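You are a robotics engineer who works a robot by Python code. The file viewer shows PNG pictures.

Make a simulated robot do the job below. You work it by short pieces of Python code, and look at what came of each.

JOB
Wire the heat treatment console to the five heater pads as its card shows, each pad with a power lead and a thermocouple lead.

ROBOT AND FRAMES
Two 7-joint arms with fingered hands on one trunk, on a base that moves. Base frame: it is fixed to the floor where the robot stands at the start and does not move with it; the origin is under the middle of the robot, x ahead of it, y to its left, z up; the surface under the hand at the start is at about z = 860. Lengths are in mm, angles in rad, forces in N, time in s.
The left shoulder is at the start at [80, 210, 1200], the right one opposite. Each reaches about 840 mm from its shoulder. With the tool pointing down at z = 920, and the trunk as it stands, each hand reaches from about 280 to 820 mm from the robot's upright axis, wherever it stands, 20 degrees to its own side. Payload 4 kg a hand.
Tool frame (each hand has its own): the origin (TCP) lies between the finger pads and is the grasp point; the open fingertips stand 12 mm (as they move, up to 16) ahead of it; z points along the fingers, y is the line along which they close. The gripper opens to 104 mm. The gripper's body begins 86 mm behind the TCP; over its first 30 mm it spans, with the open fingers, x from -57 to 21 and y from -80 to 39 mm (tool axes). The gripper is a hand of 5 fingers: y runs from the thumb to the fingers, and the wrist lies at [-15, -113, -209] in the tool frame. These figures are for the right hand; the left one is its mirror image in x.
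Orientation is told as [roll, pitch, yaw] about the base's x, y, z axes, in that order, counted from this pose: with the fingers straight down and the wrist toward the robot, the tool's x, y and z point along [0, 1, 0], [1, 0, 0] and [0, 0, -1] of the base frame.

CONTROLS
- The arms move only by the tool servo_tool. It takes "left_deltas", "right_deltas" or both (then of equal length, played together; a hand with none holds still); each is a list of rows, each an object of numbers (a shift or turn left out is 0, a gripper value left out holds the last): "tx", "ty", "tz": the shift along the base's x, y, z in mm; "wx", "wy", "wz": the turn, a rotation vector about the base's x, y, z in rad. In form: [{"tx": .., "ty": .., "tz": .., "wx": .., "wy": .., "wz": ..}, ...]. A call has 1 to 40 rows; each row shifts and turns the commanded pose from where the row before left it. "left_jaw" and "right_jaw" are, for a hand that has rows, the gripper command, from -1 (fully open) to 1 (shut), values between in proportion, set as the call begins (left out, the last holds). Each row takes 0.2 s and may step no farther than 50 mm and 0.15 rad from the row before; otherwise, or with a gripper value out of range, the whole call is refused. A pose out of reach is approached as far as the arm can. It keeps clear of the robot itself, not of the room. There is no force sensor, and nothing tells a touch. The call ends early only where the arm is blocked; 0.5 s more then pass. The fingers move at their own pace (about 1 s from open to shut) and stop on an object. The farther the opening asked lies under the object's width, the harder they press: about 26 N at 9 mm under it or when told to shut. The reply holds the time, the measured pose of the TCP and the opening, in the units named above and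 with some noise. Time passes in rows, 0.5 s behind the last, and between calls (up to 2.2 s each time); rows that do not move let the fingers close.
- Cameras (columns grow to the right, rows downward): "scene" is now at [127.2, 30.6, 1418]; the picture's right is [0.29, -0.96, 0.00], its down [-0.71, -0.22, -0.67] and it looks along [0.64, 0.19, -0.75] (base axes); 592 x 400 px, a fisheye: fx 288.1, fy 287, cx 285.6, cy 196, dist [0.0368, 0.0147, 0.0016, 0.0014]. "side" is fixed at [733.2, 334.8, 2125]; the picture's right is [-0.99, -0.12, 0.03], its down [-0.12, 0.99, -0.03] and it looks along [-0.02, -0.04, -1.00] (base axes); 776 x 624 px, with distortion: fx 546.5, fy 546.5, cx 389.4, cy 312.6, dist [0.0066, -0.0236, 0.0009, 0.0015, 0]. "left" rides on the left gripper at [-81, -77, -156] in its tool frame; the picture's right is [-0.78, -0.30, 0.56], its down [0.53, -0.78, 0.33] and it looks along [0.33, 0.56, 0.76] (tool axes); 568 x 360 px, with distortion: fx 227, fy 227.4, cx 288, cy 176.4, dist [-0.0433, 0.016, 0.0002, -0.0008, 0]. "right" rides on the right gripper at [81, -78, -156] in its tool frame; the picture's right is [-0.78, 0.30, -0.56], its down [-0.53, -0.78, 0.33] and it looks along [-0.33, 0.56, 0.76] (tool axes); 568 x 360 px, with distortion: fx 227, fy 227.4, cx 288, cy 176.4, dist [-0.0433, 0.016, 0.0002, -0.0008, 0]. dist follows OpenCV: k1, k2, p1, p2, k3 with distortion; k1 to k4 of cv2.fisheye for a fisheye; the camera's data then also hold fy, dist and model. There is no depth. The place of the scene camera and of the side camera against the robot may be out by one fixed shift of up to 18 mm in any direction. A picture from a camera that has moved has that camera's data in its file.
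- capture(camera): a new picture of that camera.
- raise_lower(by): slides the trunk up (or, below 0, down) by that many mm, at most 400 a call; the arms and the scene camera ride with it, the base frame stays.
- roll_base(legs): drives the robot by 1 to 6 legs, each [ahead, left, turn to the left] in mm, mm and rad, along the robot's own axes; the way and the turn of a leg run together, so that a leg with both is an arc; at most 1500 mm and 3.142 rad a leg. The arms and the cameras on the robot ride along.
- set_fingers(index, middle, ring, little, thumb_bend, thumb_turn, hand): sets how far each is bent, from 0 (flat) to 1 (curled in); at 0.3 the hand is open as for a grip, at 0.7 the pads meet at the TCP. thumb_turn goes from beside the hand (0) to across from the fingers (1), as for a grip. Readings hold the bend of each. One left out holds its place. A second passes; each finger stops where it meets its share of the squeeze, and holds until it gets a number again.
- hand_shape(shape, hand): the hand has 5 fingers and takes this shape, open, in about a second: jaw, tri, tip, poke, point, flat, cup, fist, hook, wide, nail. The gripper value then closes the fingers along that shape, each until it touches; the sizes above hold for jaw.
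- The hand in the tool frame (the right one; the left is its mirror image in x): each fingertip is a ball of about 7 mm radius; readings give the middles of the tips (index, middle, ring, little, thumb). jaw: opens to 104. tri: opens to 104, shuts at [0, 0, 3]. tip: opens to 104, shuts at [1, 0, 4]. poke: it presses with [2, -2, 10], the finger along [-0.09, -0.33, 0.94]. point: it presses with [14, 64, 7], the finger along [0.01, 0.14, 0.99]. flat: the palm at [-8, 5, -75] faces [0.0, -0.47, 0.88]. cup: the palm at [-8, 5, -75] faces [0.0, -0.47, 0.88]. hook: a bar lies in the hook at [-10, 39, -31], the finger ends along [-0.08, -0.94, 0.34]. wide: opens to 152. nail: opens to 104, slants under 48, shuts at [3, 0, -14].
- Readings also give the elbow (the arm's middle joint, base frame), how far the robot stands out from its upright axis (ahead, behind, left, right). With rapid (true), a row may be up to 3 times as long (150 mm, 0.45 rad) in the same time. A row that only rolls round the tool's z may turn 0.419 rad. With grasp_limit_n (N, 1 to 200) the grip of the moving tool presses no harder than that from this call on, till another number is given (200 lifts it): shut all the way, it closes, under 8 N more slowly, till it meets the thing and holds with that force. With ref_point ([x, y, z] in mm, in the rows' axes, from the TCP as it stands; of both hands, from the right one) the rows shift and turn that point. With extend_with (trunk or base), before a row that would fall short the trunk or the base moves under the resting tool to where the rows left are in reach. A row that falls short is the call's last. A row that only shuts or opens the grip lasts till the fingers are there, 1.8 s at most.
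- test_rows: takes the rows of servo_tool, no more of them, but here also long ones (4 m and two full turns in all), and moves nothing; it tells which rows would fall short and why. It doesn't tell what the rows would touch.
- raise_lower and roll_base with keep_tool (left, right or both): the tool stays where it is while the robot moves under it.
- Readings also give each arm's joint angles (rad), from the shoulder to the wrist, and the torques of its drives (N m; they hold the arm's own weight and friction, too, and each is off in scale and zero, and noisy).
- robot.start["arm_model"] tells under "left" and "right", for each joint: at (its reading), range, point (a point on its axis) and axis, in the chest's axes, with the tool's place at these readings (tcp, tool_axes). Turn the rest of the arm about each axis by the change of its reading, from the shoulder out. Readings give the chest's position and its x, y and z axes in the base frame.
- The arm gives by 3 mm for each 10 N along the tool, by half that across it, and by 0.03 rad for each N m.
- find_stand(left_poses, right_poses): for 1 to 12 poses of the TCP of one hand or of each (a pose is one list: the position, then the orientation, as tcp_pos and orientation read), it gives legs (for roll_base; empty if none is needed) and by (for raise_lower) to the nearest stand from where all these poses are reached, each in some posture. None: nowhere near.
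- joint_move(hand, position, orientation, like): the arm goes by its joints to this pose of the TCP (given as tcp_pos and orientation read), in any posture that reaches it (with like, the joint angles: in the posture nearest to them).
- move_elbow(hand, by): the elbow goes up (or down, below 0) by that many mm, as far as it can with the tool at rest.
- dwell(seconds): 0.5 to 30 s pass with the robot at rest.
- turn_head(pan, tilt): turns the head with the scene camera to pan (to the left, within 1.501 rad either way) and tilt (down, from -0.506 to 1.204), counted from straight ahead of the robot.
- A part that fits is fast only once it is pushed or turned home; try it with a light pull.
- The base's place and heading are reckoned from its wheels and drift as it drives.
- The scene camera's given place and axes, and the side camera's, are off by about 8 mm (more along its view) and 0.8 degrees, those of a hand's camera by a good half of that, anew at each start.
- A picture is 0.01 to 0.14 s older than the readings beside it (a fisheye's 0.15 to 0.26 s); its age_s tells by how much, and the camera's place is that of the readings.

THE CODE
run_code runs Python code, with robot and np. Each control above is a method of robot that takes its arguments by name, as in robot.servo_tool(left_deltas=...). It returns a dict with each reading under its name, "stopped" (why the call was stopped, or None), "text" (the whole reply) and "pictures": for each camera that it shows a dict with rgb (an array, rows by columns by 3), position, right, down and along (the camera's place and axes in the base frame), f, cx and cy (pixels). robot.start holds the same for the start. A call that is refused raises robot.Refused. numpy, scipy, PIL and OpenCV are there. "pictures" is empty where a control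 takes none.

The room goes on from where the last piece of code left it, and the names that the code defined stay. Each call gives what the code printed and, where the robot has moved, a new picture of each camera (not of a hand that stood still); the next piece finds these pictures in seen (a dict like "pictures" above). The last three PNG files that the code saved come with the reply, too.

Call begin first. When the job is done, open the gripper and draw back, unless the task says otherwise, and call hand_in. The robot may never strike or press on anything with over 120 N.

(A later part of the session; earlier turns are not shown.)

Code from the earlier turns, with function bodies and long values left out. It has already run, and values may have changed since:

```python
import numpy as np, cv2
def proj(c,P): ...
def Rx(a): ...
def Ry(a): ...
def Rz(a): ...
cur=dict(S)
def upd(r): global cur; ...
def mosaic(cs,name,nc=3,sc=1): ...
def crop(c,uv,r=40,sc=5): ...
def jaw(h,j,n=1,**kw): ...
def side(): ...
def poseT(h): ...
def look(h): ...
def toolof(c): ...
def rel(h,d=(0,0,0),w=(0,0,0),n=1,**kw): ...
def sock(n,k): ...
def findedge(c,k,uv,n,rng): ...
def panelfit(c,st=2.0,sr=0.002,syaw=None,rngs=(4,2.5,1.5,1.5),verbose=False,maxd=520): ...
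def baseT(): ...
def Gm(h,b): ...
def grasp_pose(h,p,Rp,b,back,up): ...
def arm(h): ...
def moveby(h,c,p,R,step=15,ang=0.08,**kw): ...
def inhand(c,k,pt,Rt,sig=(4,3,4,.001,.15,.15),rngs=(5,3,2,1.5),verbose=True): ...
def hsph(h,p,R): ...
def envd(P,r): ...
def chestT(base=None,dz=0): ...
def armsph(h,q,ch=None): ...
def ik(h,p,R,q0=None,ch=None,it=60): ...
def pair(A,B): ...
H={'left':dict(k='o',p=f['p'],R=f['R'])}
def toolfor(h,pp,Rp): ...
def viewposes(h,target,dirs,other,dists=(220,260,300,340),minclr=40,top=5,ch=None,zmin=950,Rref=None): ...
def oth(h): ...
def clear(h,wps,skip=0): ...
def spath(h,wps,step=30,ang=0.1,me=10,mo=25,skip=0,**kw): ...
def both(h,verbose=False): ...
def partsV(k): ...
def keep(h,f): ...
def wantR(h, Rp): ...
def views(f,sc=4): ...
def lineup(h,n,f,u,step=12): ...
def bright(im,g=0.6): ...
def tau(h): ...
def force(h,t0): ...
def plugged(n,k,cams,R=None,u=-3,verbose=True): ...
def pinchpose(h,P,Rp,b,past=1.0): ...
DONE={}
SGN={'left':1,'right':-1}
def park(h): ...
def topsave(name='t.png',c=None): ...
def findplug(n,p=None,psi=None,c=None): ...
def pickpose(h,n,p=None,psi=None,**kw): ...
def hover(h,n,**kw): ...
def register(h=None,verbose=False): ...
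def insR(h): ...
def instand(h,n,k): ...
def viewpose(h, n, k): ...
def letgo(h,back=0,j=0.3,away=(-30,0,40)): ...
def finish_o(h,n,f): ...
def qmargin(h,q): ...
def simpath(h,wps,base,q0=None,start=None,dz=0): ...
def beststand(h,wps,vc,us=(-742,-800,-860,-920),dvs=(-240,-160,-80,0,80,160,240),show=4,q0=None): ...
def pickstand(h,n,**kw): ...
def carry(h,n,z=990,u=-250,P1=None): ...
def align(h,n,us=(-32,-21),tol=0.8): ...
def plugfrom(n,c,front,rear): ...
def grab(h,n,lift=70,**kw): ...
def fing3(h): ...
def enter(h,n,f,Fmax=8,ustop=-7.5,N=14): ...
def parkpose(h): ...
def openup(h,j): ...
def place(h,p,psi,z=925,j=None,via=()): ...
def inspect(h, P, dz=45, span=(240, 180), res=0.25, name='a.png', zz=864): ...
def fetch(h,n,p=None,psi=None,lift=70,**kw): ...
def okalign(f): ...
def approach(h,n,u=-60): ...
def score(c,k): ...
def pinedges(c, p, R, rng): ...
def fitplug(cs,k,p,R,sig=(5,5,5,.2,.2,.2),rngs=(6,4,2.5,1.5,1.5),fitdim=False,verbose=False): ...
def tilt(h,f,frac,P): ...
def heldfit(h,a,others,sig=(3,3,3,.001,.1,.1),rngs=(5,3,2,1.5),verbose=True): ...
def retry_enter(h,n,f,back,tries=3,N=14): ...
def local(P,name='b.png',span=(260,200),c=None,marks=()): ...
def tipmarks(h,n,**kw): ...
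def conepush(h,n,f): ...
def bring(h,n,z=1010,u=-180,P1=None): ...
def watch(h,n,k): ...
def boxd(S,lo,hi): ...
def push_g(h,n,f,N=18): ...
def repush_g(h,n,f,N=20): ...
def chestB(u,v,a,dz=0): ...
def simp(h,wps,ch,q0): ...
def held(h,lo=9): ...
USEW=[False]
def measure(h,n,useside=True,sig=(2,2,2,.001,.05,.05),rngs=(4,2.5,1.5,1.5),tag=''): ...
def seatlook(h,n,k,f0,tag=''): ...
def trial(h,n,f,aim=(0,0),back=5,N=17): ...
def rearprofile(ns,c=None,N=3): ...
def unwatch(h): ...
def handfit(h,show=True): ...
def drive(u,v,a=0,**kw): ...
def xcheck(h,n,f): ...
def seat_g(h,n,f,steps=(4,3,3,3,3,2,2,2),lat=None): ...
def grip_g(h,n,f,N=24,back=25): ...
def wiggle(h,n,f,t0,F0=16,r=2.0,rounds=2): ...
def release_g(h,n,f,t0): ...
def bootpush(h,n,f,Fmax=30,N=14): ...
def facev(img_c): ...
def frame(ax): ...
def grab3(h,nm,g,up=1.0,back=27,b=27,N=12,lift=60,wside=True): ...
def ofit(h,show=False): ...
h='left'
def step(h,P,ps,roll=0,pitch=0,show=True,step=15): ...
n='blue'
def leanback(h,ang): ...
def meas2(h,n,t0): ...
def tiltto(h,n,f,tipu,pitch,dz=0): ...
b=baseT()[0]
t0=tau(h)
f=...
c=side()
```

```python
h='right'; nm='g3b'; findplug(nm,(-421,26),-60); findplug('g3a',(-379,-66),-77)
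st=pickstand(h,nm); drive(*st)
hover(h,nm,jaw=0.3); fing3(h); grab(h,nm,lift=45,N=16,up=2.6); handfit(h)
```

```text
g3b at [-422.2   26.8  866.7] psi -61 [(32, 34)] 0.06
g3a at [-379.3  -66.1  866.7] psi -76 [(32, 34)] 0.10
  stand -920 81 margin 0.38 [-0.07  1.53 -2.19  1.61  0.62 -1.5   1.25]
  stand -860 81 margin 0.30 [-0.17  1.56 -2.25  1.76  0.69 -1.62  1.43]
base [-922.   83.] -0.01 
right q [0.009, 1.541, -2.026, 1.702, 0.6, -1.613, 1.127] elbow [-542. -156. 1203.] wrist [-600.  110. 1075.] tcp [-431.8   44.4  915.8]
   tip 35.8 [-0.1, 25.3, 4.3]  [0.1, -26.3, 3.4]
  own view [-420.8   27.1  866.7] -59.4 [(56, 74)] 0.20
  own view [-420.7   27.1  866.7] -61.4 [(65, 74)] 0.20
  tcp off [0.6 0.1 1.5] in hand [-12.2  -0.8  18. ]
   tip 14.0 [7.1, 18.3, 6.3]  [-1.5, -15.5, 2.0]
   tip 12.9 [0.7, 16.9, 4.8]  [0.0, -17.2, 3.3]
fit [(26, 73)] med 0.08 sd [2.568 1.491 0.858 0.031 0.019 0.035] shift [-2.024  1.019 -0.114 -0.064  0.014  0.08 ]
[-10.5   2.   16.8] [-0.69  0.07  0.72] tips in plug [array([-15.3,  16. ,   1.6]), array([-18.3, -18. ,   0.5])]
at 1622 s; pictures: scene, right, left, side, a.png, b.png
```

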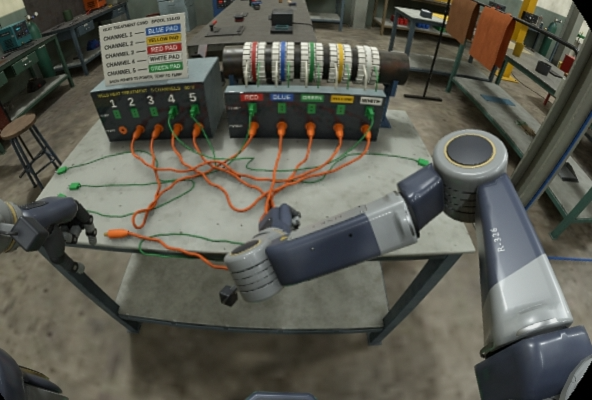

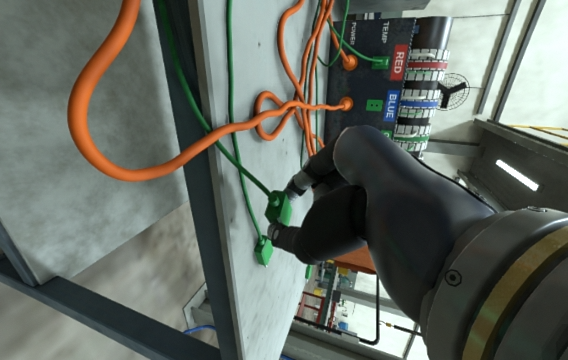

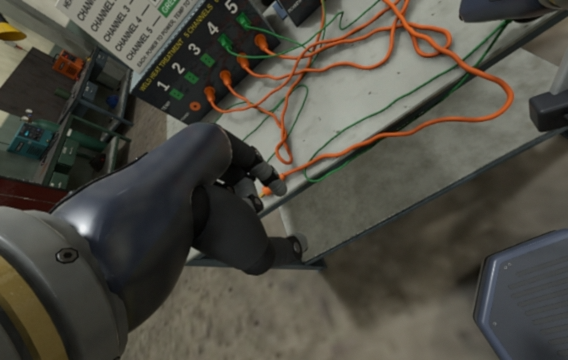

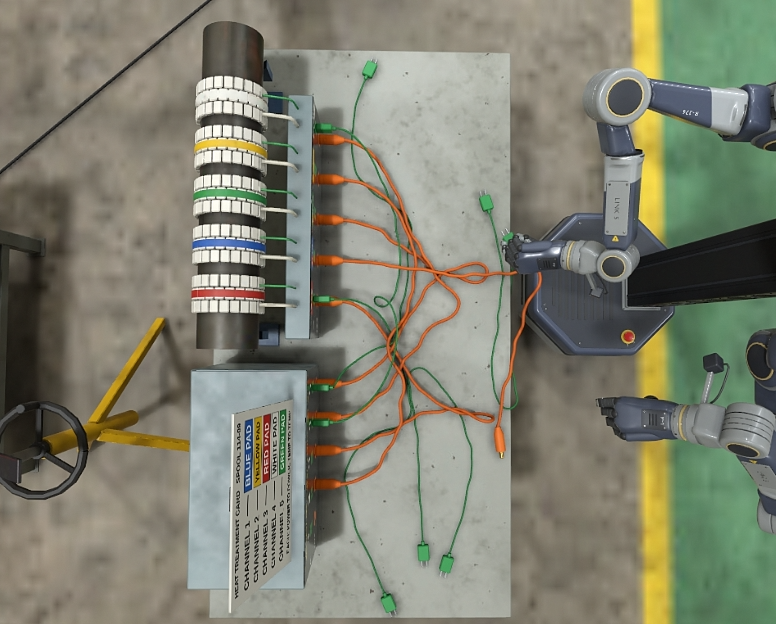

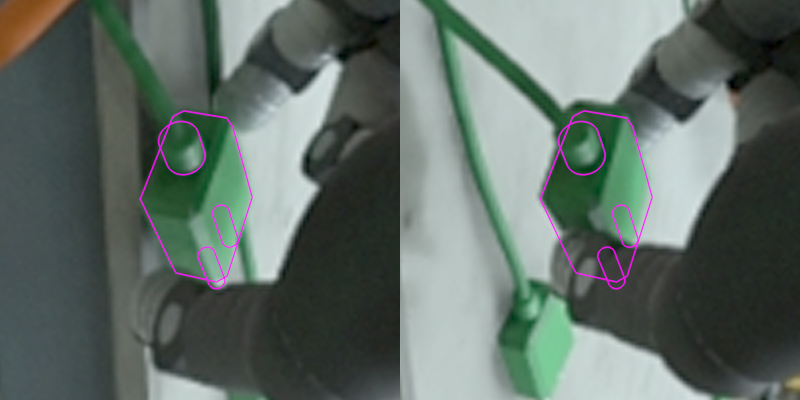

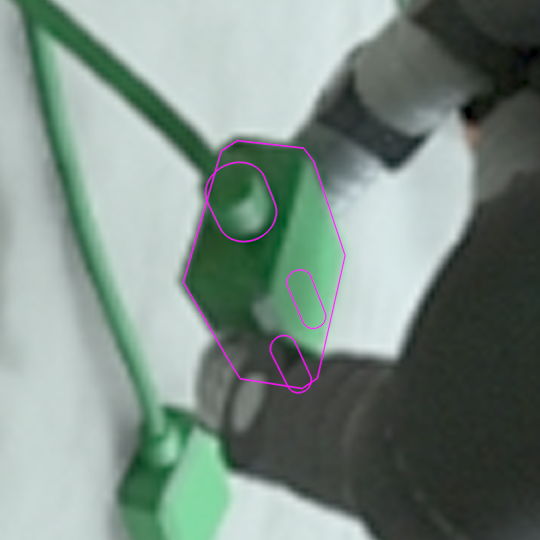

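```python
n='yellow'
step(h,(-340,-80,930),-55); step(h,(-250,-170,960),-45)
drive(-780,170,keep_tool=h); register('left'); held(h)
step(h,(-170,-170,1010),-30,roll=-40); step(h,(-140,-100,1005),0,roll=-90); topsave(); arm(h)
```

```text
fit [(27, 73)] med 0.08 sd [2.547 1.493 0.864 0.031 0.018 0.035] shift [-2.234  1.069 -0.351 -0.078  0.027  0.079]
[-10.   2.  17.] [-0.68  0.07  0.73] tips in plug [array([-15.1,  15.9,   2. ]), array([-18.1, -18.1,   0.4])]
fit [(36, 76)] med 0.09 sd [2.463 1.468 0.855 0.032 0.017 0.03 ] shift [-3.322  1.003 -1.669  0.04  -0.018 -0.006]
[-8.9  0.9 16.6] [-0.72 -0.02  0.69] tips in plug [array([-14. ,  15.4,   1.9]), array([-16.4, -17.2,   3. ])]
base [-915.   78.] -0.01 
panelfit: nothing
registered right [0.2 0.9] -0.6 147
fit [(56, 76)] med 0.14 sd [1.422 0.804 0.609 0.02  0.012 0.025] shift [-2.375 -0.476  1.51  -0.064  0.026  0.05 ]
[-7.9 -0.1 14.2] [-0.7   0.03  0.71] tips in plug [array([-10.9,  16.9,   1.5]), array([-14.1, -16.1,   0.8])]
fit [(55, 76)] med 0.08 sd [1.459 0.778 0.52  0.017 0.011 0.021] shift [ 0.085 -0.65   0.128 -0.01  -0.007  0.027]
[-8.1  0.1 14.1] [-0.7   0.06  0.71] tips in plug [array([-10.5,  16.9,   1.5]), array([-14. , -16.5,   1.6])]
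right q [-0.133, 1.452, -1.635, 0.428, 0.648, -1.272, -1.567] elbow [-540. -116. 1162.] wrist [-300.   57. 1121.] tcp [-156.5  -94.8 1004.8]
at 1637 s; pictures: scene, right, side, b.png, t.png
```

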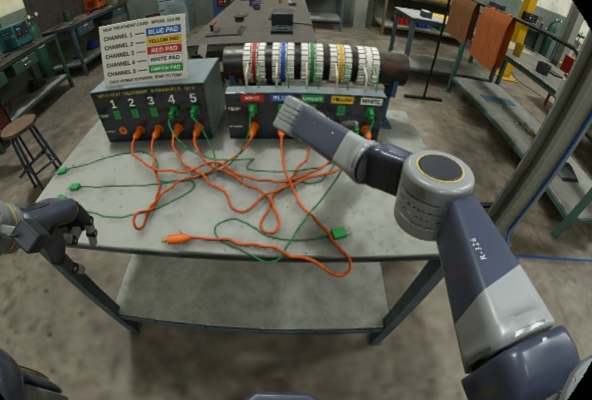

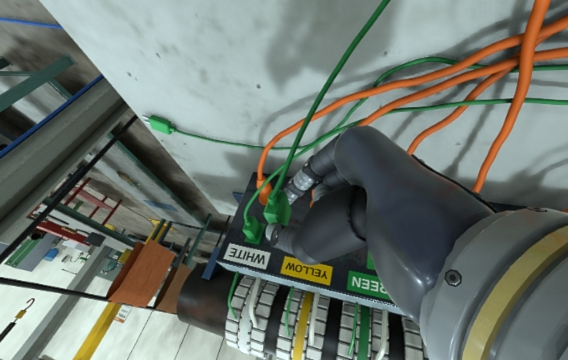

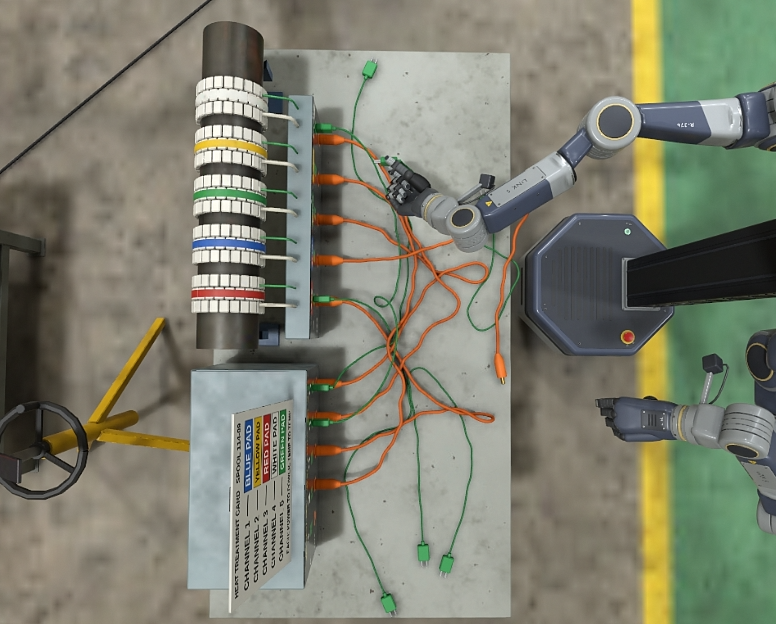

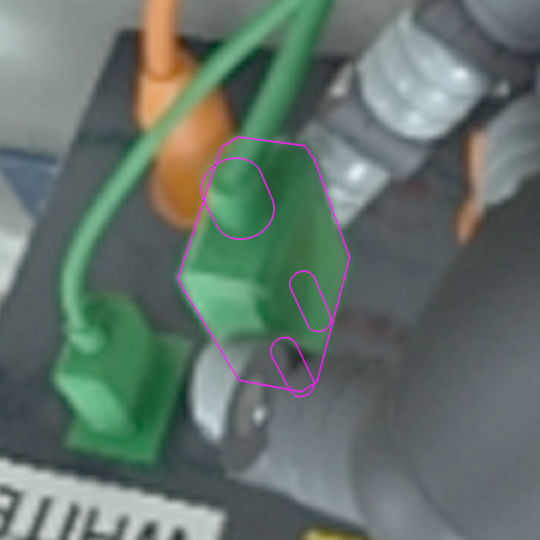

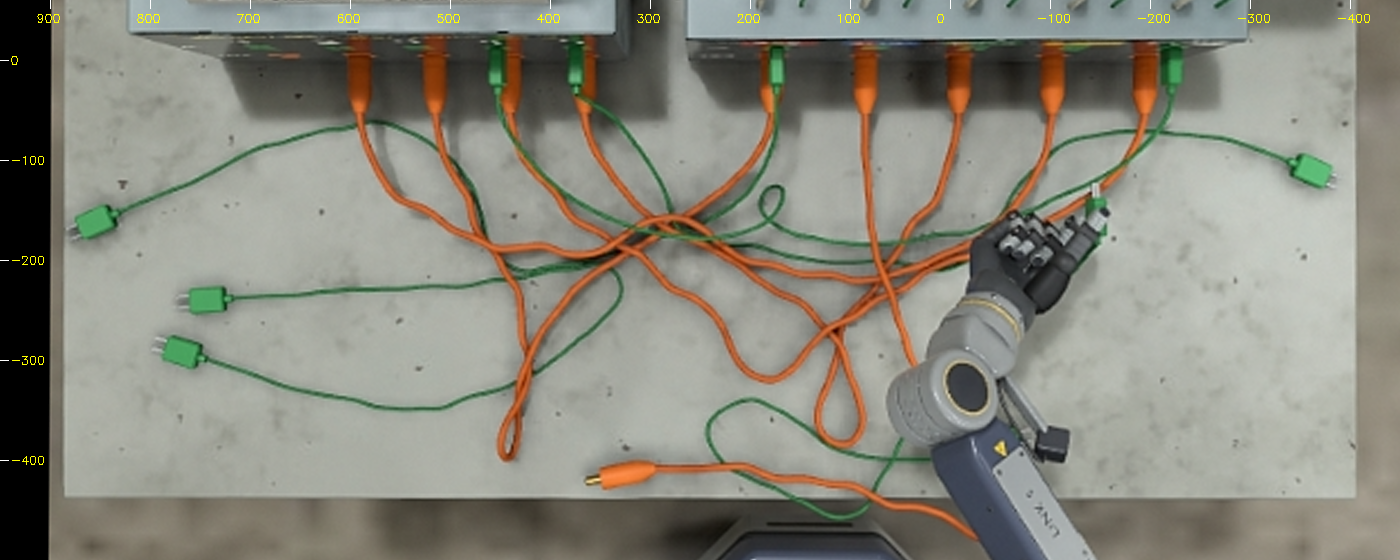

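```python
def drive(u,v,a=0,**kw):
    for t in range(3):
        p,b=baseT(); d=Rz(-b)[:2,:2]@(np.array([u,v])-p); legs=[]
        if abs(a-b)>0.03:
            legs.append([0,0,float(a-b)]); d=Rz(-a)[:2,:2]@(np.array([u,v])-p)
        legs.append([float(d[0]),float(d[1]),0]); r=upd(robot.roll_base(legs=legs,**kw)); print('base',baseT()[0].round(),'%.2f'%baseT()[1],r['stopped'] or '')
        if np.linalg.norm(baseT()[0]-[u,v])<30: break
        print('   ',[l for l in r['text'].split('\n') if not any(l.startswith(k) for k in ('left_','right_','clock','chest','head','stands','robot x'))][:4]); break
    return r
drive(-830,130,keep_tool=h); drive(-742,210,keep_tool=h); register('left'); held(h); arm(h)
```

```text
base [-837.  133.] -0.01 
base [-736.  208.] -0.01 
registered left [-5.5  0.3] 3.5 270
right q [0.663, 1.497, -1.747, 1.676, 0.579, -1.62, -1.262] elbow [-441. -205. 1170.] wrist [-302.   57. 1122.] tcp [-159.   -95.1 1005.2]
at 1643 s; pictures: scene, left, side
```

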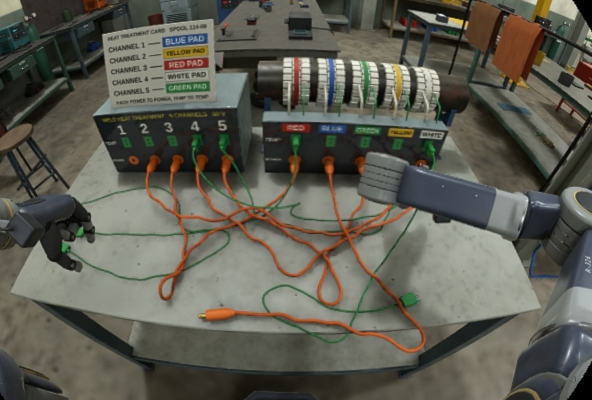

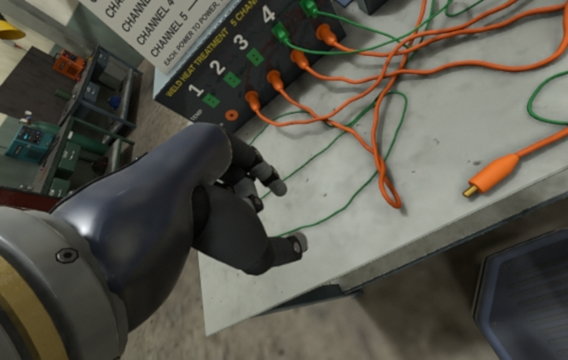

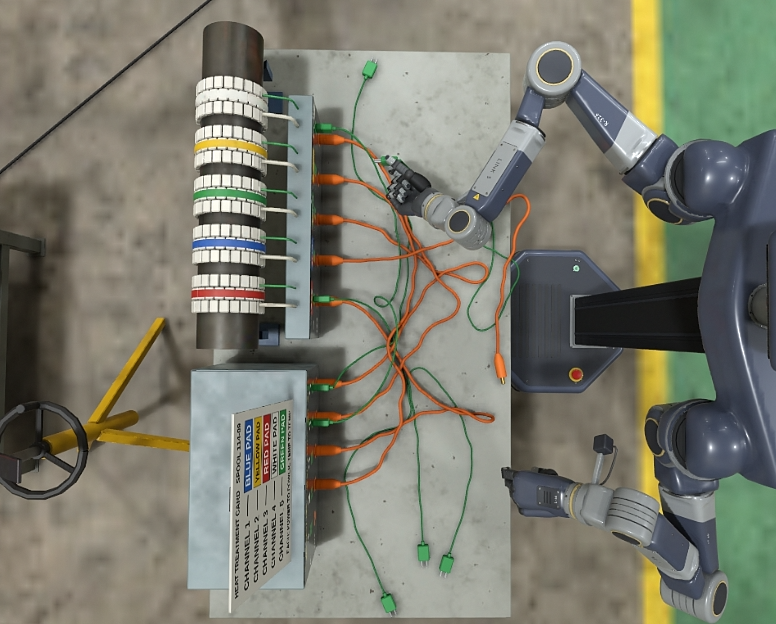

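```python
def bootpush(h,n,f,Fmax=23,N=14):
    Rp=Rx(SGN[h]*np.pi/2); ctr=sock(n,'g')+[f['e'][0]-40.5,-f['R'][1,0]*25,-0.3-f['R'][2,0]*15]
    pR=Rp@Gm(h,np.radians(45)).T; pp=ctr-pR@[0,-0.8,3.5]
    a=panelfit(look(h)); moveby(h,a,pp-pR@[0,0,18],pR,12)
    a=panelfit(look(h)); moveby(h,a,pp,pR,7)
    a=panelfit(look(h)); e=pp-toolof(a)[0]
    if np.abs(e).max()>1.0: rel(h,e)
    jaw(h,1.0,2,grasp_limit_n=N); fing3(h); t0=tau(h); lat=np.array([0,f['R'][1,0]*20,f['R'][2,0]*15]); tot=0
    for st in (5,4,3,3,3,3,2,2,2):
        rel(h,np.array([st,0,0])+lat,n=3); F=force(h,t0); tot+=st; a=panelfit(look(h)); tp=toolof(a)[0]; T=np.array(cur[h+'_fingertips'])[[0,4]]; Tw=tp+T@toolof(a)[1].T-sock(n,'g')
        print('  F',F.round(1),'tips',Tw.round(1).tolist())
        lat=np.clip(np.array([0,-F[1]*0.35,-F[2]*0.3]),-1,1)
        if (F[0]>Fmax and Tw[:,0].mean()>-42) or F[0]>31 or Tw[:,0].max()>-31: break
    for i in range(5):
        rel(h,[-min(8,max(1.5,(F[0]+3)/2)),0,0],n=3); F=force(h,t0)
        if F[0]<-2.5: break
    print('  pull %.1f'%F[0]); rel(h,[2,0,0])
    openup(h,0.3); p,R=poseT(h); rel(h,-R[:,2]*40+[0,0,8],n=4)
    f=seatlook(h,n,'g',f,'free'); c=look(oth(h))
    mosaic([bright(i) for i in views(f)]+[bright(crop(c,proj(c,sock(n,'g')+[-8,0,0]),25,8),0.5)],'a.png',4)
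    rearprofile([n,4,'red']); return f
def finish_g(h,n,f,aim=(-0.1,-0.8),N=17):
    f=trial(h,n,f,aim=aim,back=0,N=N)
    if not f['ok']: print('NOT IN'); return f
    t0=f['t0']; F=force(h,t0)
    for i in range(3):
        if F[0]>9 or f['e'][0]>-6.5 or toolof(f['cams'][0])[0][0]>-22: break
        rel(h,[3,-np.clip(F[1]*0.3,-1,1),-np.clip(F[2]*0.3,-1,1)],n=3); F=force(h,t0); f=seatlook(h,n,'g',f); print('  F',F.round(1))
    rel(h,[-max(0,F[0]/2.5),0,0],n=2); openup(h,0.3); p,R=poseT(h); rel(h,-R[:,2]*35+[-12,0,4],n=4)
    f=seatlook(h,n,'g',f,'free')
    if f['e'][0]<-11.5 or f['med']>0.35: mosaic([bright(i) for i in views(f)],'a.png',3); raise RuntimeError('check')
    return bootpush(h,n,f)
approach(h,n); watch('left',n,'g'); f=align(h,n,us=(-30,-19.5),tol=0.6)
```

```text
registered left [ 0.4 -0.6] 1.0 271
right q [0.475, 1.414, -1.754, 1.267, 0.52, -1.421, -1.314] elbow [-408. -160. 1152.] wrist [-221.   67. 1088.] tcp [-74.6 -85.1 974.6]
path err left [-0.108 -3.328  3.5  ] [ 0.     0.002 -0.004]
 face [-57.8  -4.2  -8.2] tip [-43.5  -4.5 -12.6] ang [-0.1 16.8 -1.2] in hand [-6.3  8.4 13.8] [-0.64   0.344  0.687] tcp [-72.6 -89.2 974.3] [(65, 69), (65, 69), (18, 33)] 0.41 w 12.5
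Traceback (most recent call last):
  File "code171", line 33, in <module>
    approach(h,n); watch('left',n,'g'); f=align(h,n,us=(-30,-19.5),tol=0.6)
                                          ~~~~~^^^^^^^^^^^^^^^^^^^^^^^^^^^^
  File "code47", line 16, in align
    if np.hypot(*f['e'][1:])>14 or f['med']>0.35 or f['n'][1][0]<15: mosaic([bright(i) for i in views(f)],'a.png',3); raise RuntimeError('fit doubtful')
                                                                                                                      ^^^^^^^^^^^^^^^^^^^^^^^^^^^^^^^^^^
RuntimeError: fit doubtful
at 1652 s; pictures: scene, right, left, side, a.png
```

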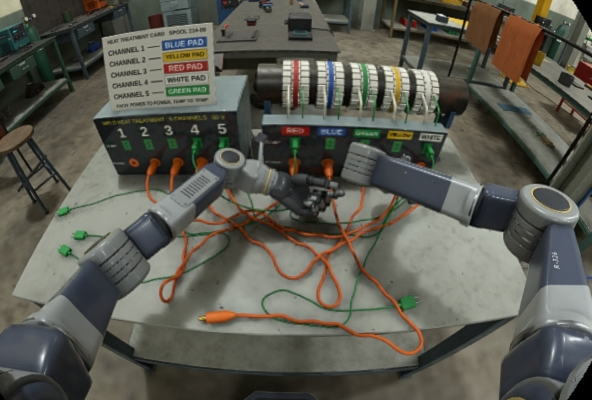

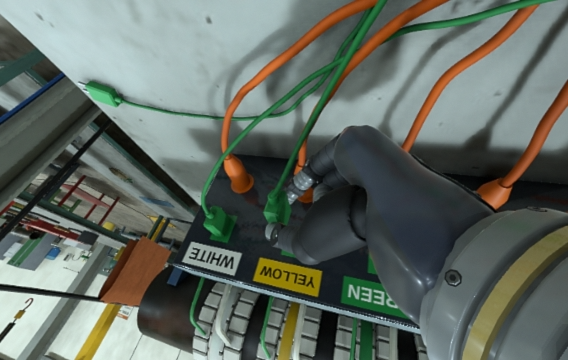

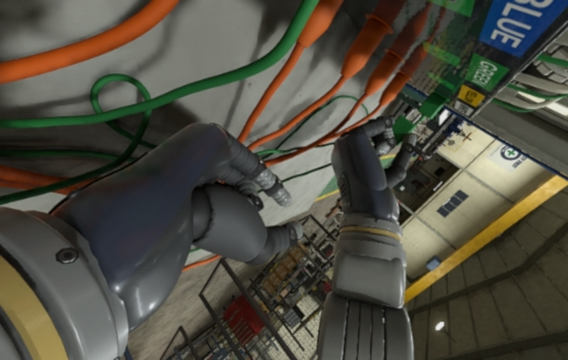

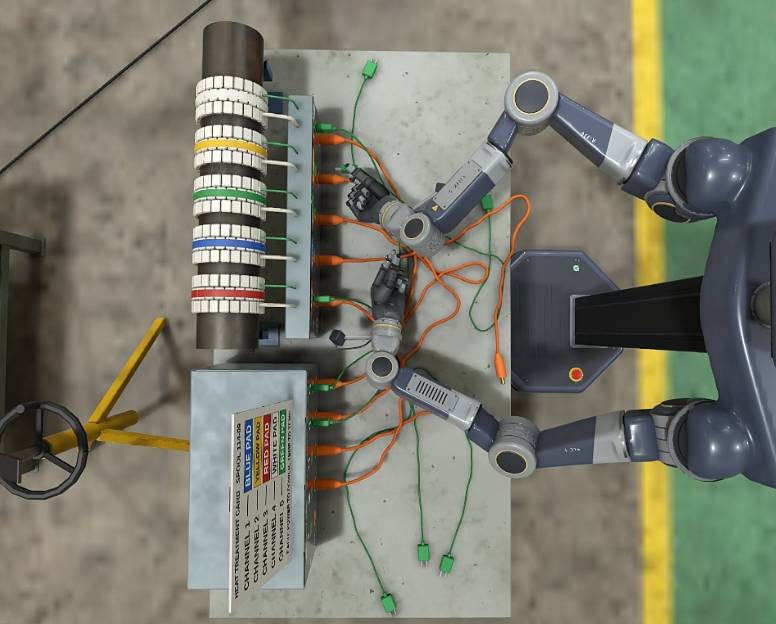

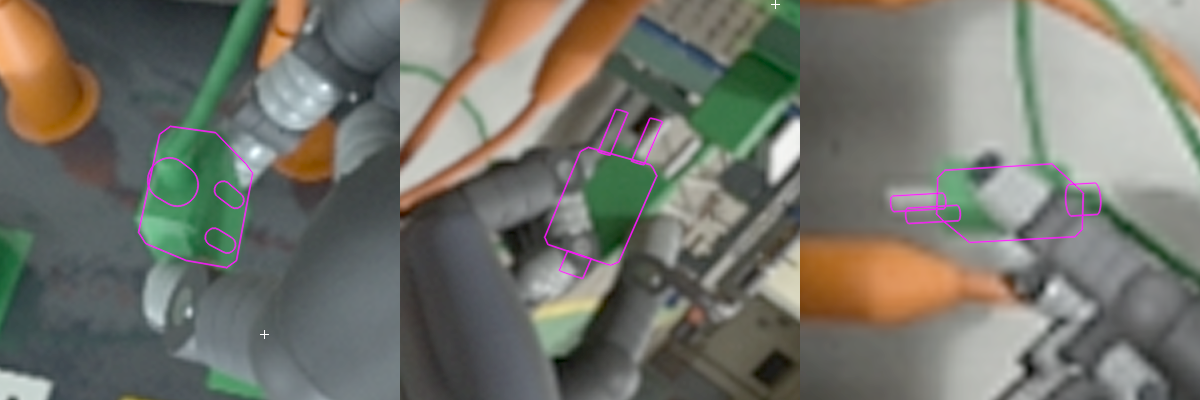

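```python
def refit(h,useW=True):
    a,b=both(h); s_=side(); tp,tR=toolof(a); T=np.array(cur[h+'_fingertips'])[[0,4]]; m=T.mean(0); best=[]
    for bb in range(25,86,10):
        for back in (12,19):
            Rt=Gm(h,np.radians(bb)); pt=m+Rt[:,0]*back
            g=fitplug([a,s_]+([b] if useW else []),'g',tp+tR@pt,tR@Rt,(3,2,1.5,.04,.04,.08),rngs=(5,3,2,1.5,1.5))
            sc=sum(x[0] for x in g['n'])/(g['med']+0.15); best.append((sc,bb,back,g))
    best.sort(key=lambda r:-r[0])
    for sc,bb,back,g in best[:4]: print(round(sc),bb,back,(tR.T@(g['p']-tp)).round(1),(tR.T@g['R'][:,0]).round(2),g['R'][:,0].round(2),g['n'],'%.2f'%g['med'])
    g=best[0][3]; H[h]['p'],H[h]['R']=tR.T@(g['p']-tp),tR.T@g['R']; g['cams']=[a,b,s_]; g['k']='g'; g['sock']=g['p']
    print('tips in plug',[(H[h]['R'].T@(t-H[h]['p'])).round(1) for t in T]); mosaic([bright(i) for i in views(g)],'a.png',3); return g
g=refit(h); fing3(h); topsave()
```

```text
354 45 19 [-9.  -0.1 16.2] [-0.71 -0.    0.71] [ 1.   -0.01  0.06] [(54, 76), (18, 33), (42, 60)] 0.17
351 45 12 [-9.  -0.1 16.1] [-0.71 -0.    0.71] [ 1.   -0.01  0.06] [(53, 76), (18, 33), (42, 60)] 0.17
336 55 19 [-8.8 -0.1 16.3] [-0.7   0.    0.72] [ 1.   -0.02  0.05] [(54, 76), (18, 33), (42, 60)] 0.19
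327 55 12 [-8.8 -0.  16.2] [-0.7   0.01  0.72] [ 1.   -0.02  0.05] [(54, 76), (18, 33), (42, 60)] 0.20
tips in plug [array([-13.7,  16.5,   1.9]), array([-16.8, -16.9,   1.9])]
   tip 12.5 [-0.5, 16.4, 5.4]  [1.3, -16.9, 2.7]
at 1652 s; pictures: a.png, t.png
```

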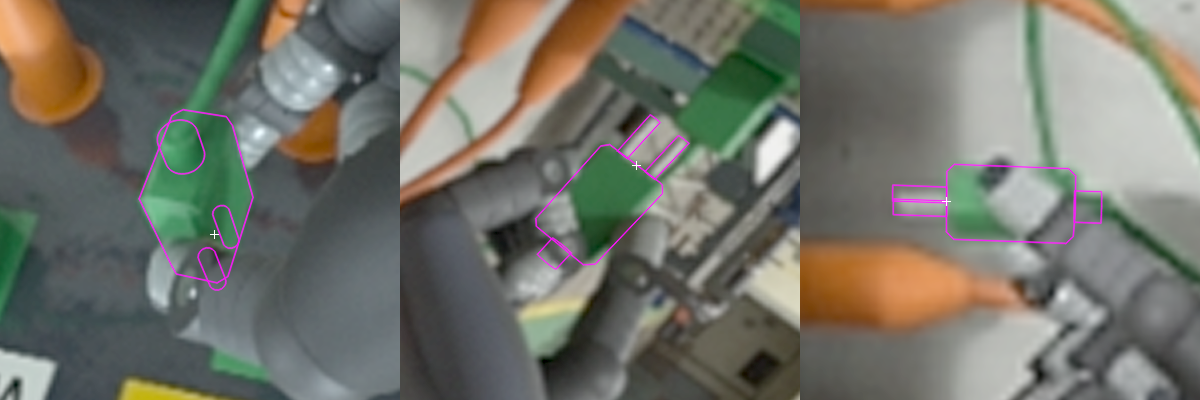

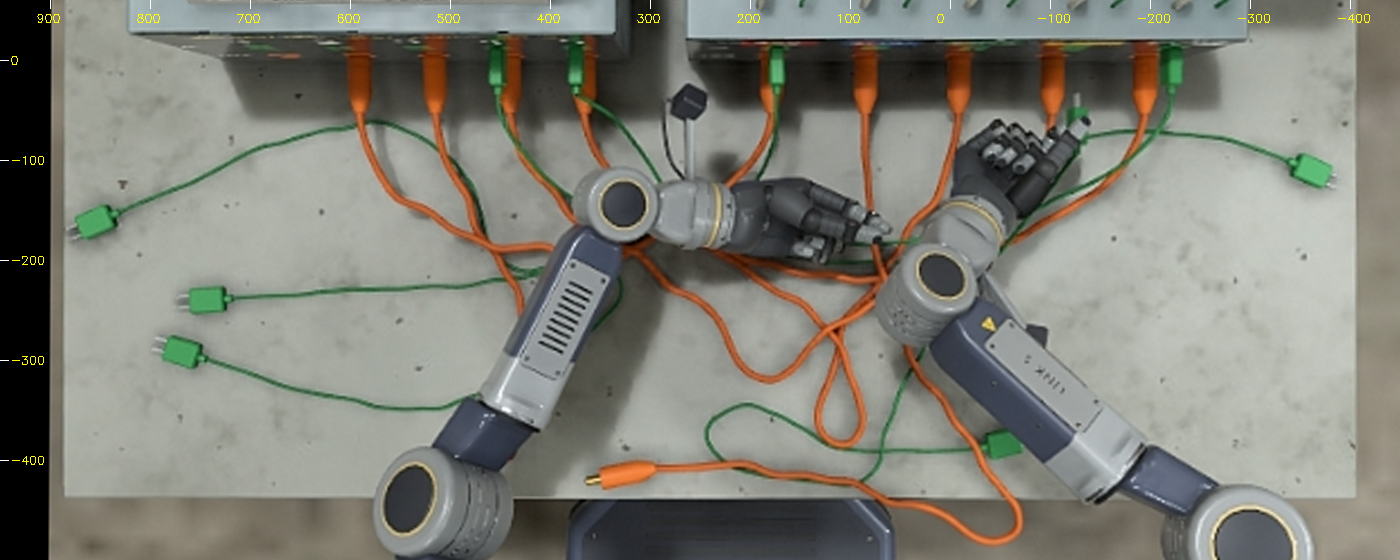

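```python
def align_g(h,n,us=(-32,-19.5),tol=0.6):
    f=measure(h,n)
    for u in us:
        held(h)
        if np.hypot(*f['e'][1:])>14 or f['med']>0.35: mosaic([bright(i) for i in views(f)],'a.png',3); raise RuntimeError('fit doubtful')
        lineup(h,n,f,u); f=measure(h,n)
    if np.abs(f['w']).max()>=0.045: lineup(h,n,f,us[-1]); f=measure(h,n)
    keep(h,f); held(h); mosaic([bright(i) for i in views(f)],'a.png',3); xcheck(h,n,f); return f
USEW[0]=True; f=align_g(h,n)
```

```text
face [-54.9  -4.3   0.4] tip [-39.9  -4.3   1.3] ang [ 1.1 -3.5 -0.2] in hand [-9.  -0.1 16.1] [-0.708 -0.001  0.707] tcp [-72.7 -89.2 974.2] [(53, 76), (42, 60), (18, 33)] 0.19 w 12.5
 face [-31.6   1.7  -1.2] tip [-16.6   1.6  -1.4] ang [-2.   1.  -0.1] in hand [-9.4 -0.  15.5] [-0.709  0.018  0.705] tcp [-49.2 -84.  973.6] [(49, 76), (29, 64), (19, 32)] 0.26 w 13.3
 face [-20.6   0.5   1.4] tip [-5.6  0.8  1.6] ang [-1.  -0.8  1.1] in hand [-9.9  0.  15.7] [-0.719  0.008  0.695] tcp [-38.7 -85.5 976. ] [(45, 76), (29, 66), (19, 33)] 0.21 w 13.3
{'shift': array([ 1.863, -0.982, -1.12 , -0.001, -0.001,  0.003]), 'used': ['greeno', 'greeng', 'yellowg', 'whiteg'], 'med': np.float64(0.14334113715930144), 'n': 70}
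own+side [-21.6   0.5   1. ] [-6.6  0.6  0.8] [-1.   0.7  0.5] [(45, 76), (19, 33)] 0.12
own+watch [-20.4   0.5   1.4] [-5.4  0.9  1.7] [-1.2 -1.   1.4] [(44, 76), (27, 66)] 0.16
watch+side [-20.3   0.3   2.1] [-5.3  0.7  1.8] [-1.   1.   1.7] [(29, 66), (19, 33)] 0.24
all [-20.6   0.5   1.4] [-5.6  0.8  1.6] [-1.  -0.9  1.2] [(45, 76), (27, 66), (19, 33)] 0.17
at 1654 s; pictures: scene, right, side, a.png
```

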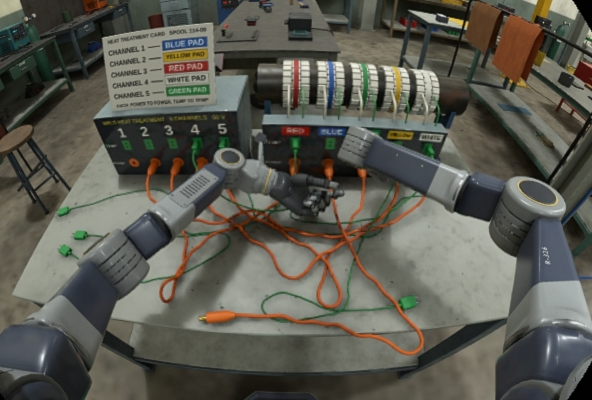

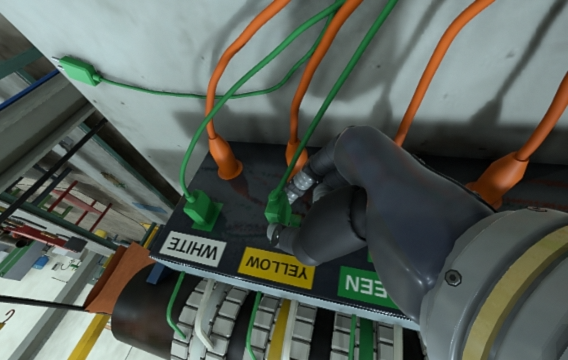

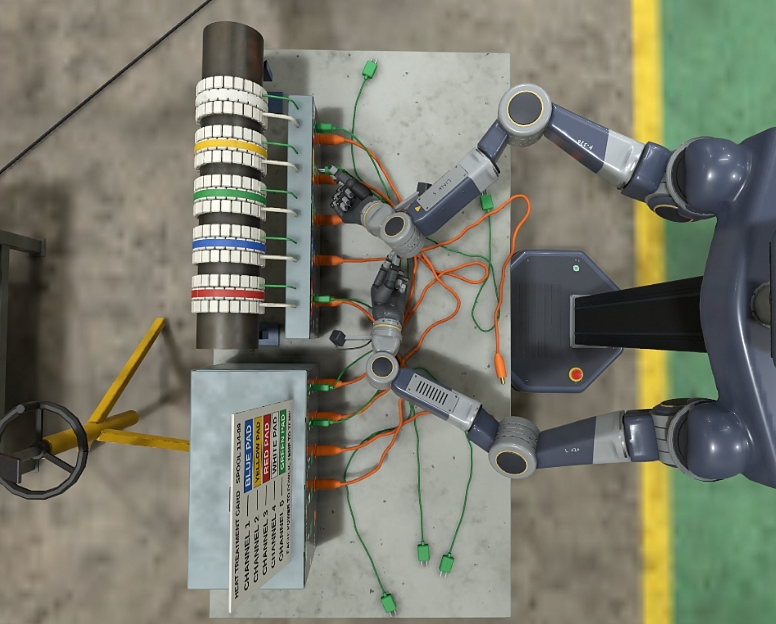

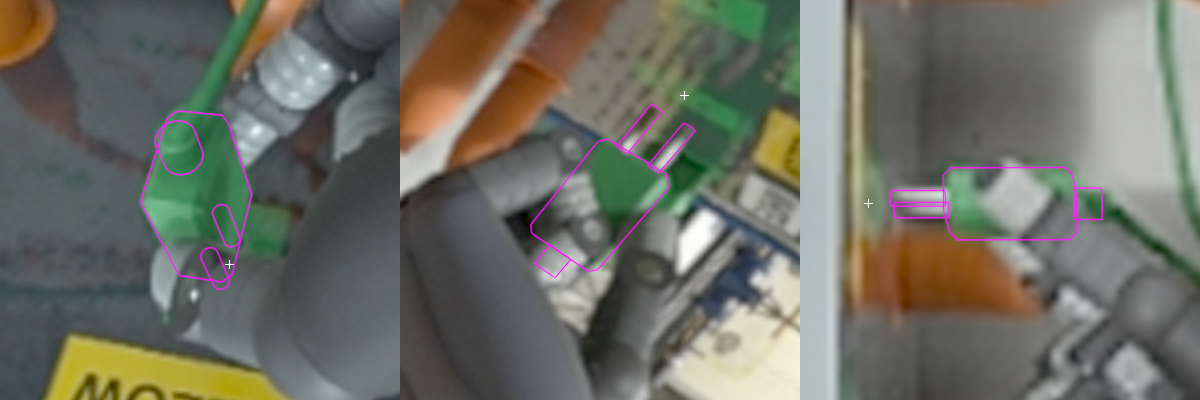

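```python
USEW[0]=False; f=finish_g(h,n,f)
```

```text
face [-21.6   0.2   1. ] tip [-6.6  0.3  0.8] ang [-0.7  0.8  0.2] in hand [-9.   0.3 15. ] [-0.707  0.034  0.706] tcp [-38.6 -85.6 975.9] [(46, 76), (46, 76), (19, 33)] 0.16 w 12.9
 face [-21.1   0.5  -0.7] tip [-6.1  0.5 -1. ] ang [-0.2  1.4  0. ] in hand [-8.8  0.5 15. ] [-0.702  0.045  0.71 ] tcp [-38.  -85.2 974.4] [(47, 75), (47, 75), (19, 33)] 0.12 w 12.9
 face [-21.3  -0.2   0.2] tip [-6.3 -0.3 -0.2] ang [-0.1  1.7 -0.2] in hand [-8.9  0.8 15.4] [-0.701  0.049  0.712] tcp [-38.5 -85.7 975.7] [(48, 75), (48, 75), (19, 33)] 0.16 w 12.9
 face [-20.9  -0.3  -0.2] tip [-5.9 -0.3 -0.7] ang [ 0.1  1.8 -0.2] in hand [-8.8  0.7 15.2] [-0.7    0.052  0.712] tcp [-38.  -85.8 975.2] [(47, 75), (47, 75), (19, 33)] 0.15 w 12.9
 face [-14.1   0.4  -0.5] tip [ 0.9  0.3 -0.8] ang [ 1.   1.2 -0.5] in hand [-8.1  0.6 14.7] [-0.699  0.038  0.714] tcp [-30.2 -84.9 974.8] [(47, 76), (47, 76), (19, 33)] 0.13 w 13.1
  F [ 2.4 -0.   1.5]
 face [-12.   -0.3  -0.4] tip [ 3.  -0.3 -0.9] ang [ 0.4  2.  -0.2] in hand [-7.7  0.6 14.4] [-0.701  0.054  0.711] tcp [-27.7 -85.6 974.9] [(45, 75), (45, 75), (19, 33)] 0.10 w 13.2
  F [ 5.5 -0.3 -0.5]
 face [-9.3  0.6  0. ] tip [ 5.7  0.2 -0.6] ang [-0.1  2.3 -1.2] in hand [-7.5  0.2 13.9] [-0.688  0.059  0.724] tcp [-24.5 -85.  974.9] [(51, 75), (51, 75), (16, 33)] 0.13 w 13.2
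  F [ 5.7 -0.4  0.2]
 face [-8.3  0.5  0.1] axis [-0.6 -2.7] tcp [-23.  -85.3 975. ] [(53, 76), (13, 33)] 0.13 w 13.3
  F [8.  0.2 0.7]
 face [-7.3  0.9 -0.2] axis [-1.1 -2.5] tcp [-21.5 -84.6 974.8] [(52, 76), (13, 33)] 0.10 w 13.6
  F [12.4 -0.4 -0.4]
free face [-5.9 -0.8 -0.5] axis [-3.  -1.1] tcp [-59.  -60.7 979.4] [(45, 62), (23, 69), (27, 33)] 0.26 w 36.7
   tip 0.0 [0.6, 7.9, 4.6]  [-0.2, -12.4, 3.8]
  F [ 7.5 -0.5 -1.6] tips [[-43.5, 0.1, -9.9], [-44.3, 0.4, 10.2]]
  F [ 9.3 -0.5 -1.3] tips [[-41.1, 0.2, -9.6], [-42.8, 1.0, 9.4]]
  F [13.9 -0.9 -0.8] tips [[-39.5, 0.6, -9.5], [-42.2, 0.9, 11.0]]
  F [17.5 -1.3 -1.3] tips [[-39.0, 1.2, -9.6], [-41.7, 1.5, 10.9]]
  F [25.   0.1 -1.3] tips [[-38.8, -0.2, -9.9], [-40.8, 1.0, 10.3]]
  pull -3.3
free face [-0.  -1.3 -0.6] axis [-2.5 -0.6] tcp [-70.5 -57.1 983.1] [(34, 58), (19, 69), (31, 33)] 0.28 w 36.6
at 1679 s; pictures: scene, right, side, a.png, b.png
```

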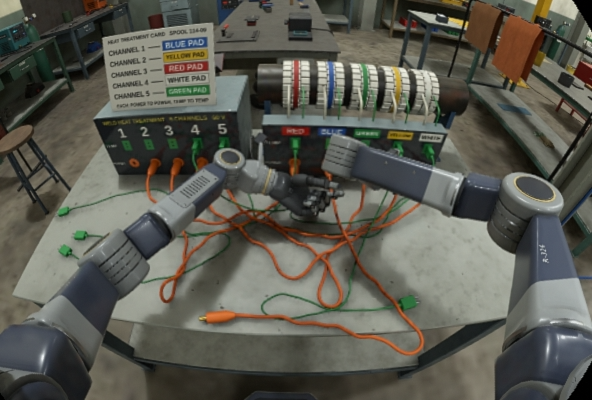

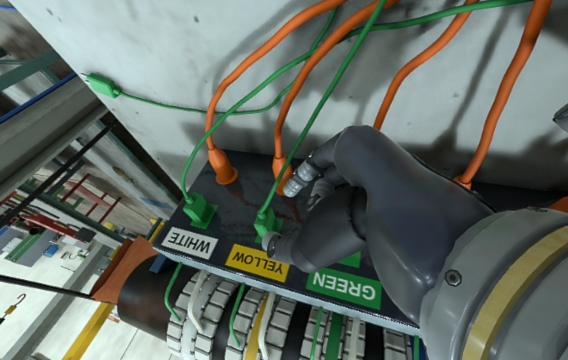

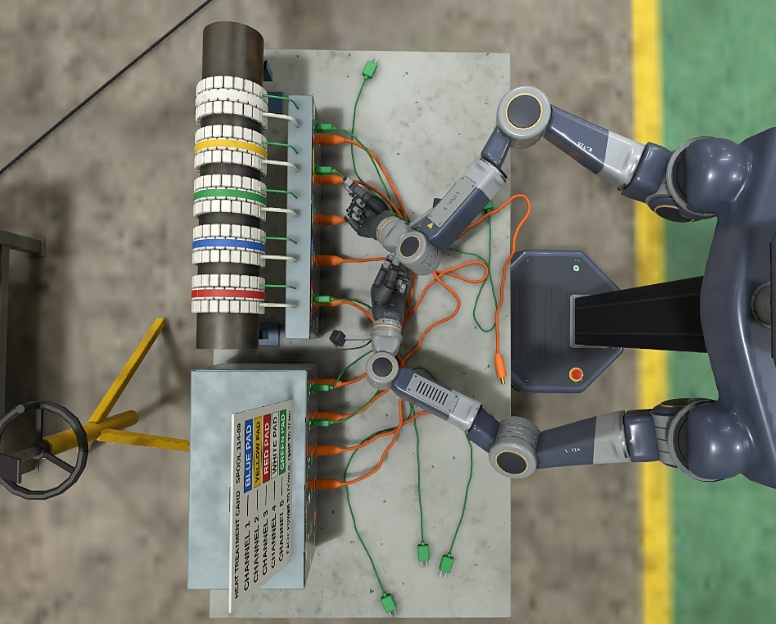

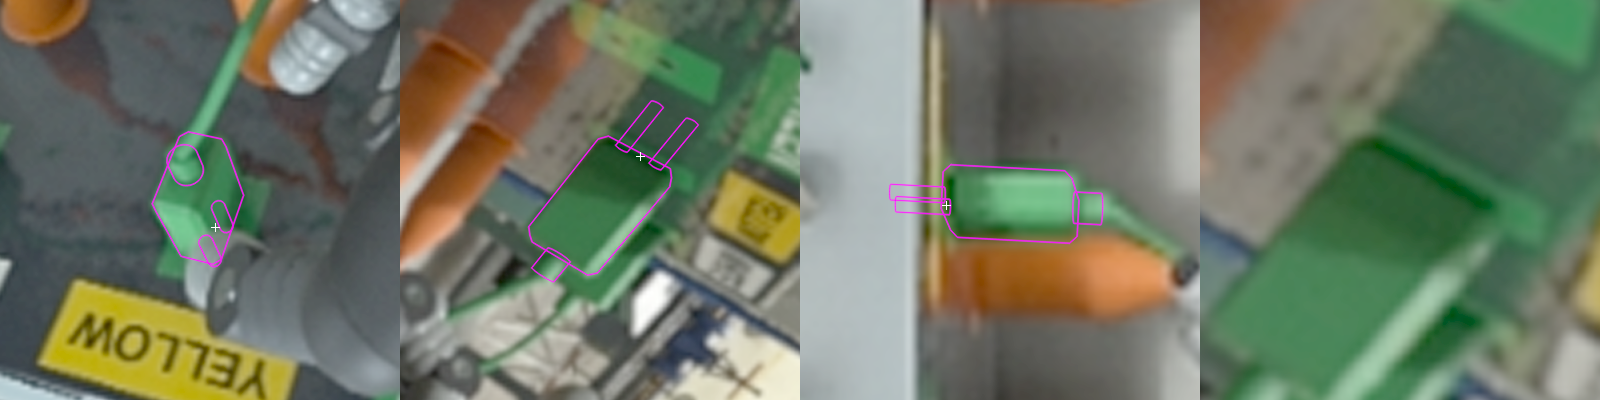

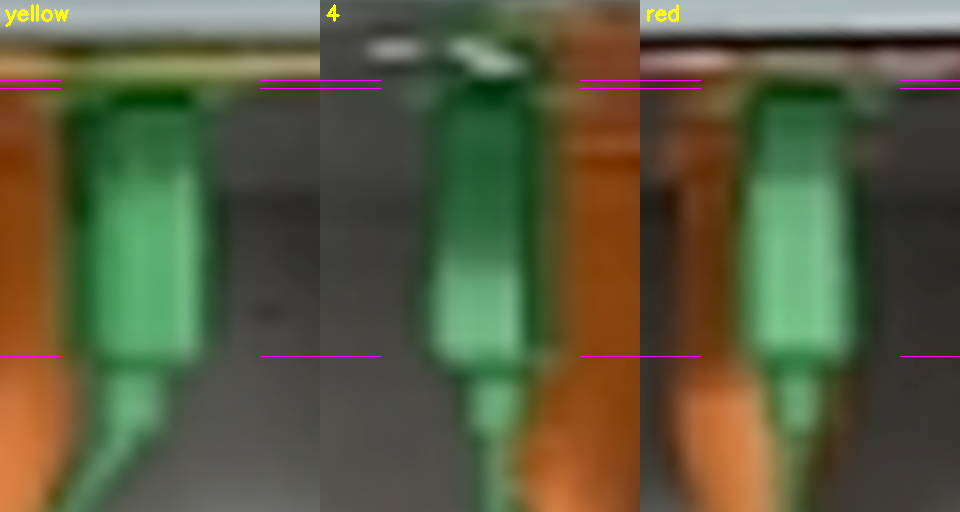

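```python
DONE[('yellow','g')]='g3b'
unwatch('left'); park('right'); h='left'; nm='o5a'; n=1
drive(-860,100); topsave(); findplug(nm,(-419,350),100)
kw=dict(b=np.radians(23),back=28,up=2.3,N=10)
st=pickstand(h,nm,**kw); drive(*st)
hover(h,nm,**kw); grab(h,nm,lift=50,**kw); ofit(h,True)
```

```text
unwatch (np.float64(36.34833676169566), np.float64(34.911591845389026))
base [-861.   96.] -0.01 
o5a at [-417.3  347.9  871. ] psi 101 [(42, 43)] 0.05
  stand -920 -138 margin 0.51 [ 1.32  1.16 -1.65  1.61  0.48 -1.16  0.55]
  stand -920 -218 margin 0.47 [ 1.4   1.12 -1.52  1.44  0.57 -1.03  0.26]
base [-923. -134.] -0.01 
left q [1.321, 1.244, -1.567, 1.676, 0.583, -1.244, 0.518] elbow [-786.  357. 1100.] wrist [-512.  232. 1118.] tcp [-410.   322.3  919.7]
  own view [-416.   345.9  871. ] 100.9 [(90, 95)] 0.08
  own view [-416.5  344.   871. ] 100.6 [(94, 98)] 0.30
  tcp off [ 0.2 -0.8  2.3] in hand [24.8 -0.3 15.4]
   tri 17.6 [-7.9, 16.1, 4.4] [9.2, 15.3, 3.8] [0.2, -17.1, 3.2]
   tri 17.3 [-9.6, 15.1, 4.0] [9.3, 15.6, 3.8] [-0.4, -17.6, 2.1]
   in hand [24.3 -0.5 17.1] [0.91 0.02 0.42] [(62, 95)] 0.16 ray corr -4.7 tips along [-36. -19. -29.] above axis [-2.4  5.8  2.9] w 17.3
at 1707 s; pictures: scene, right, left, side, t.png, a.png, b.png
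```

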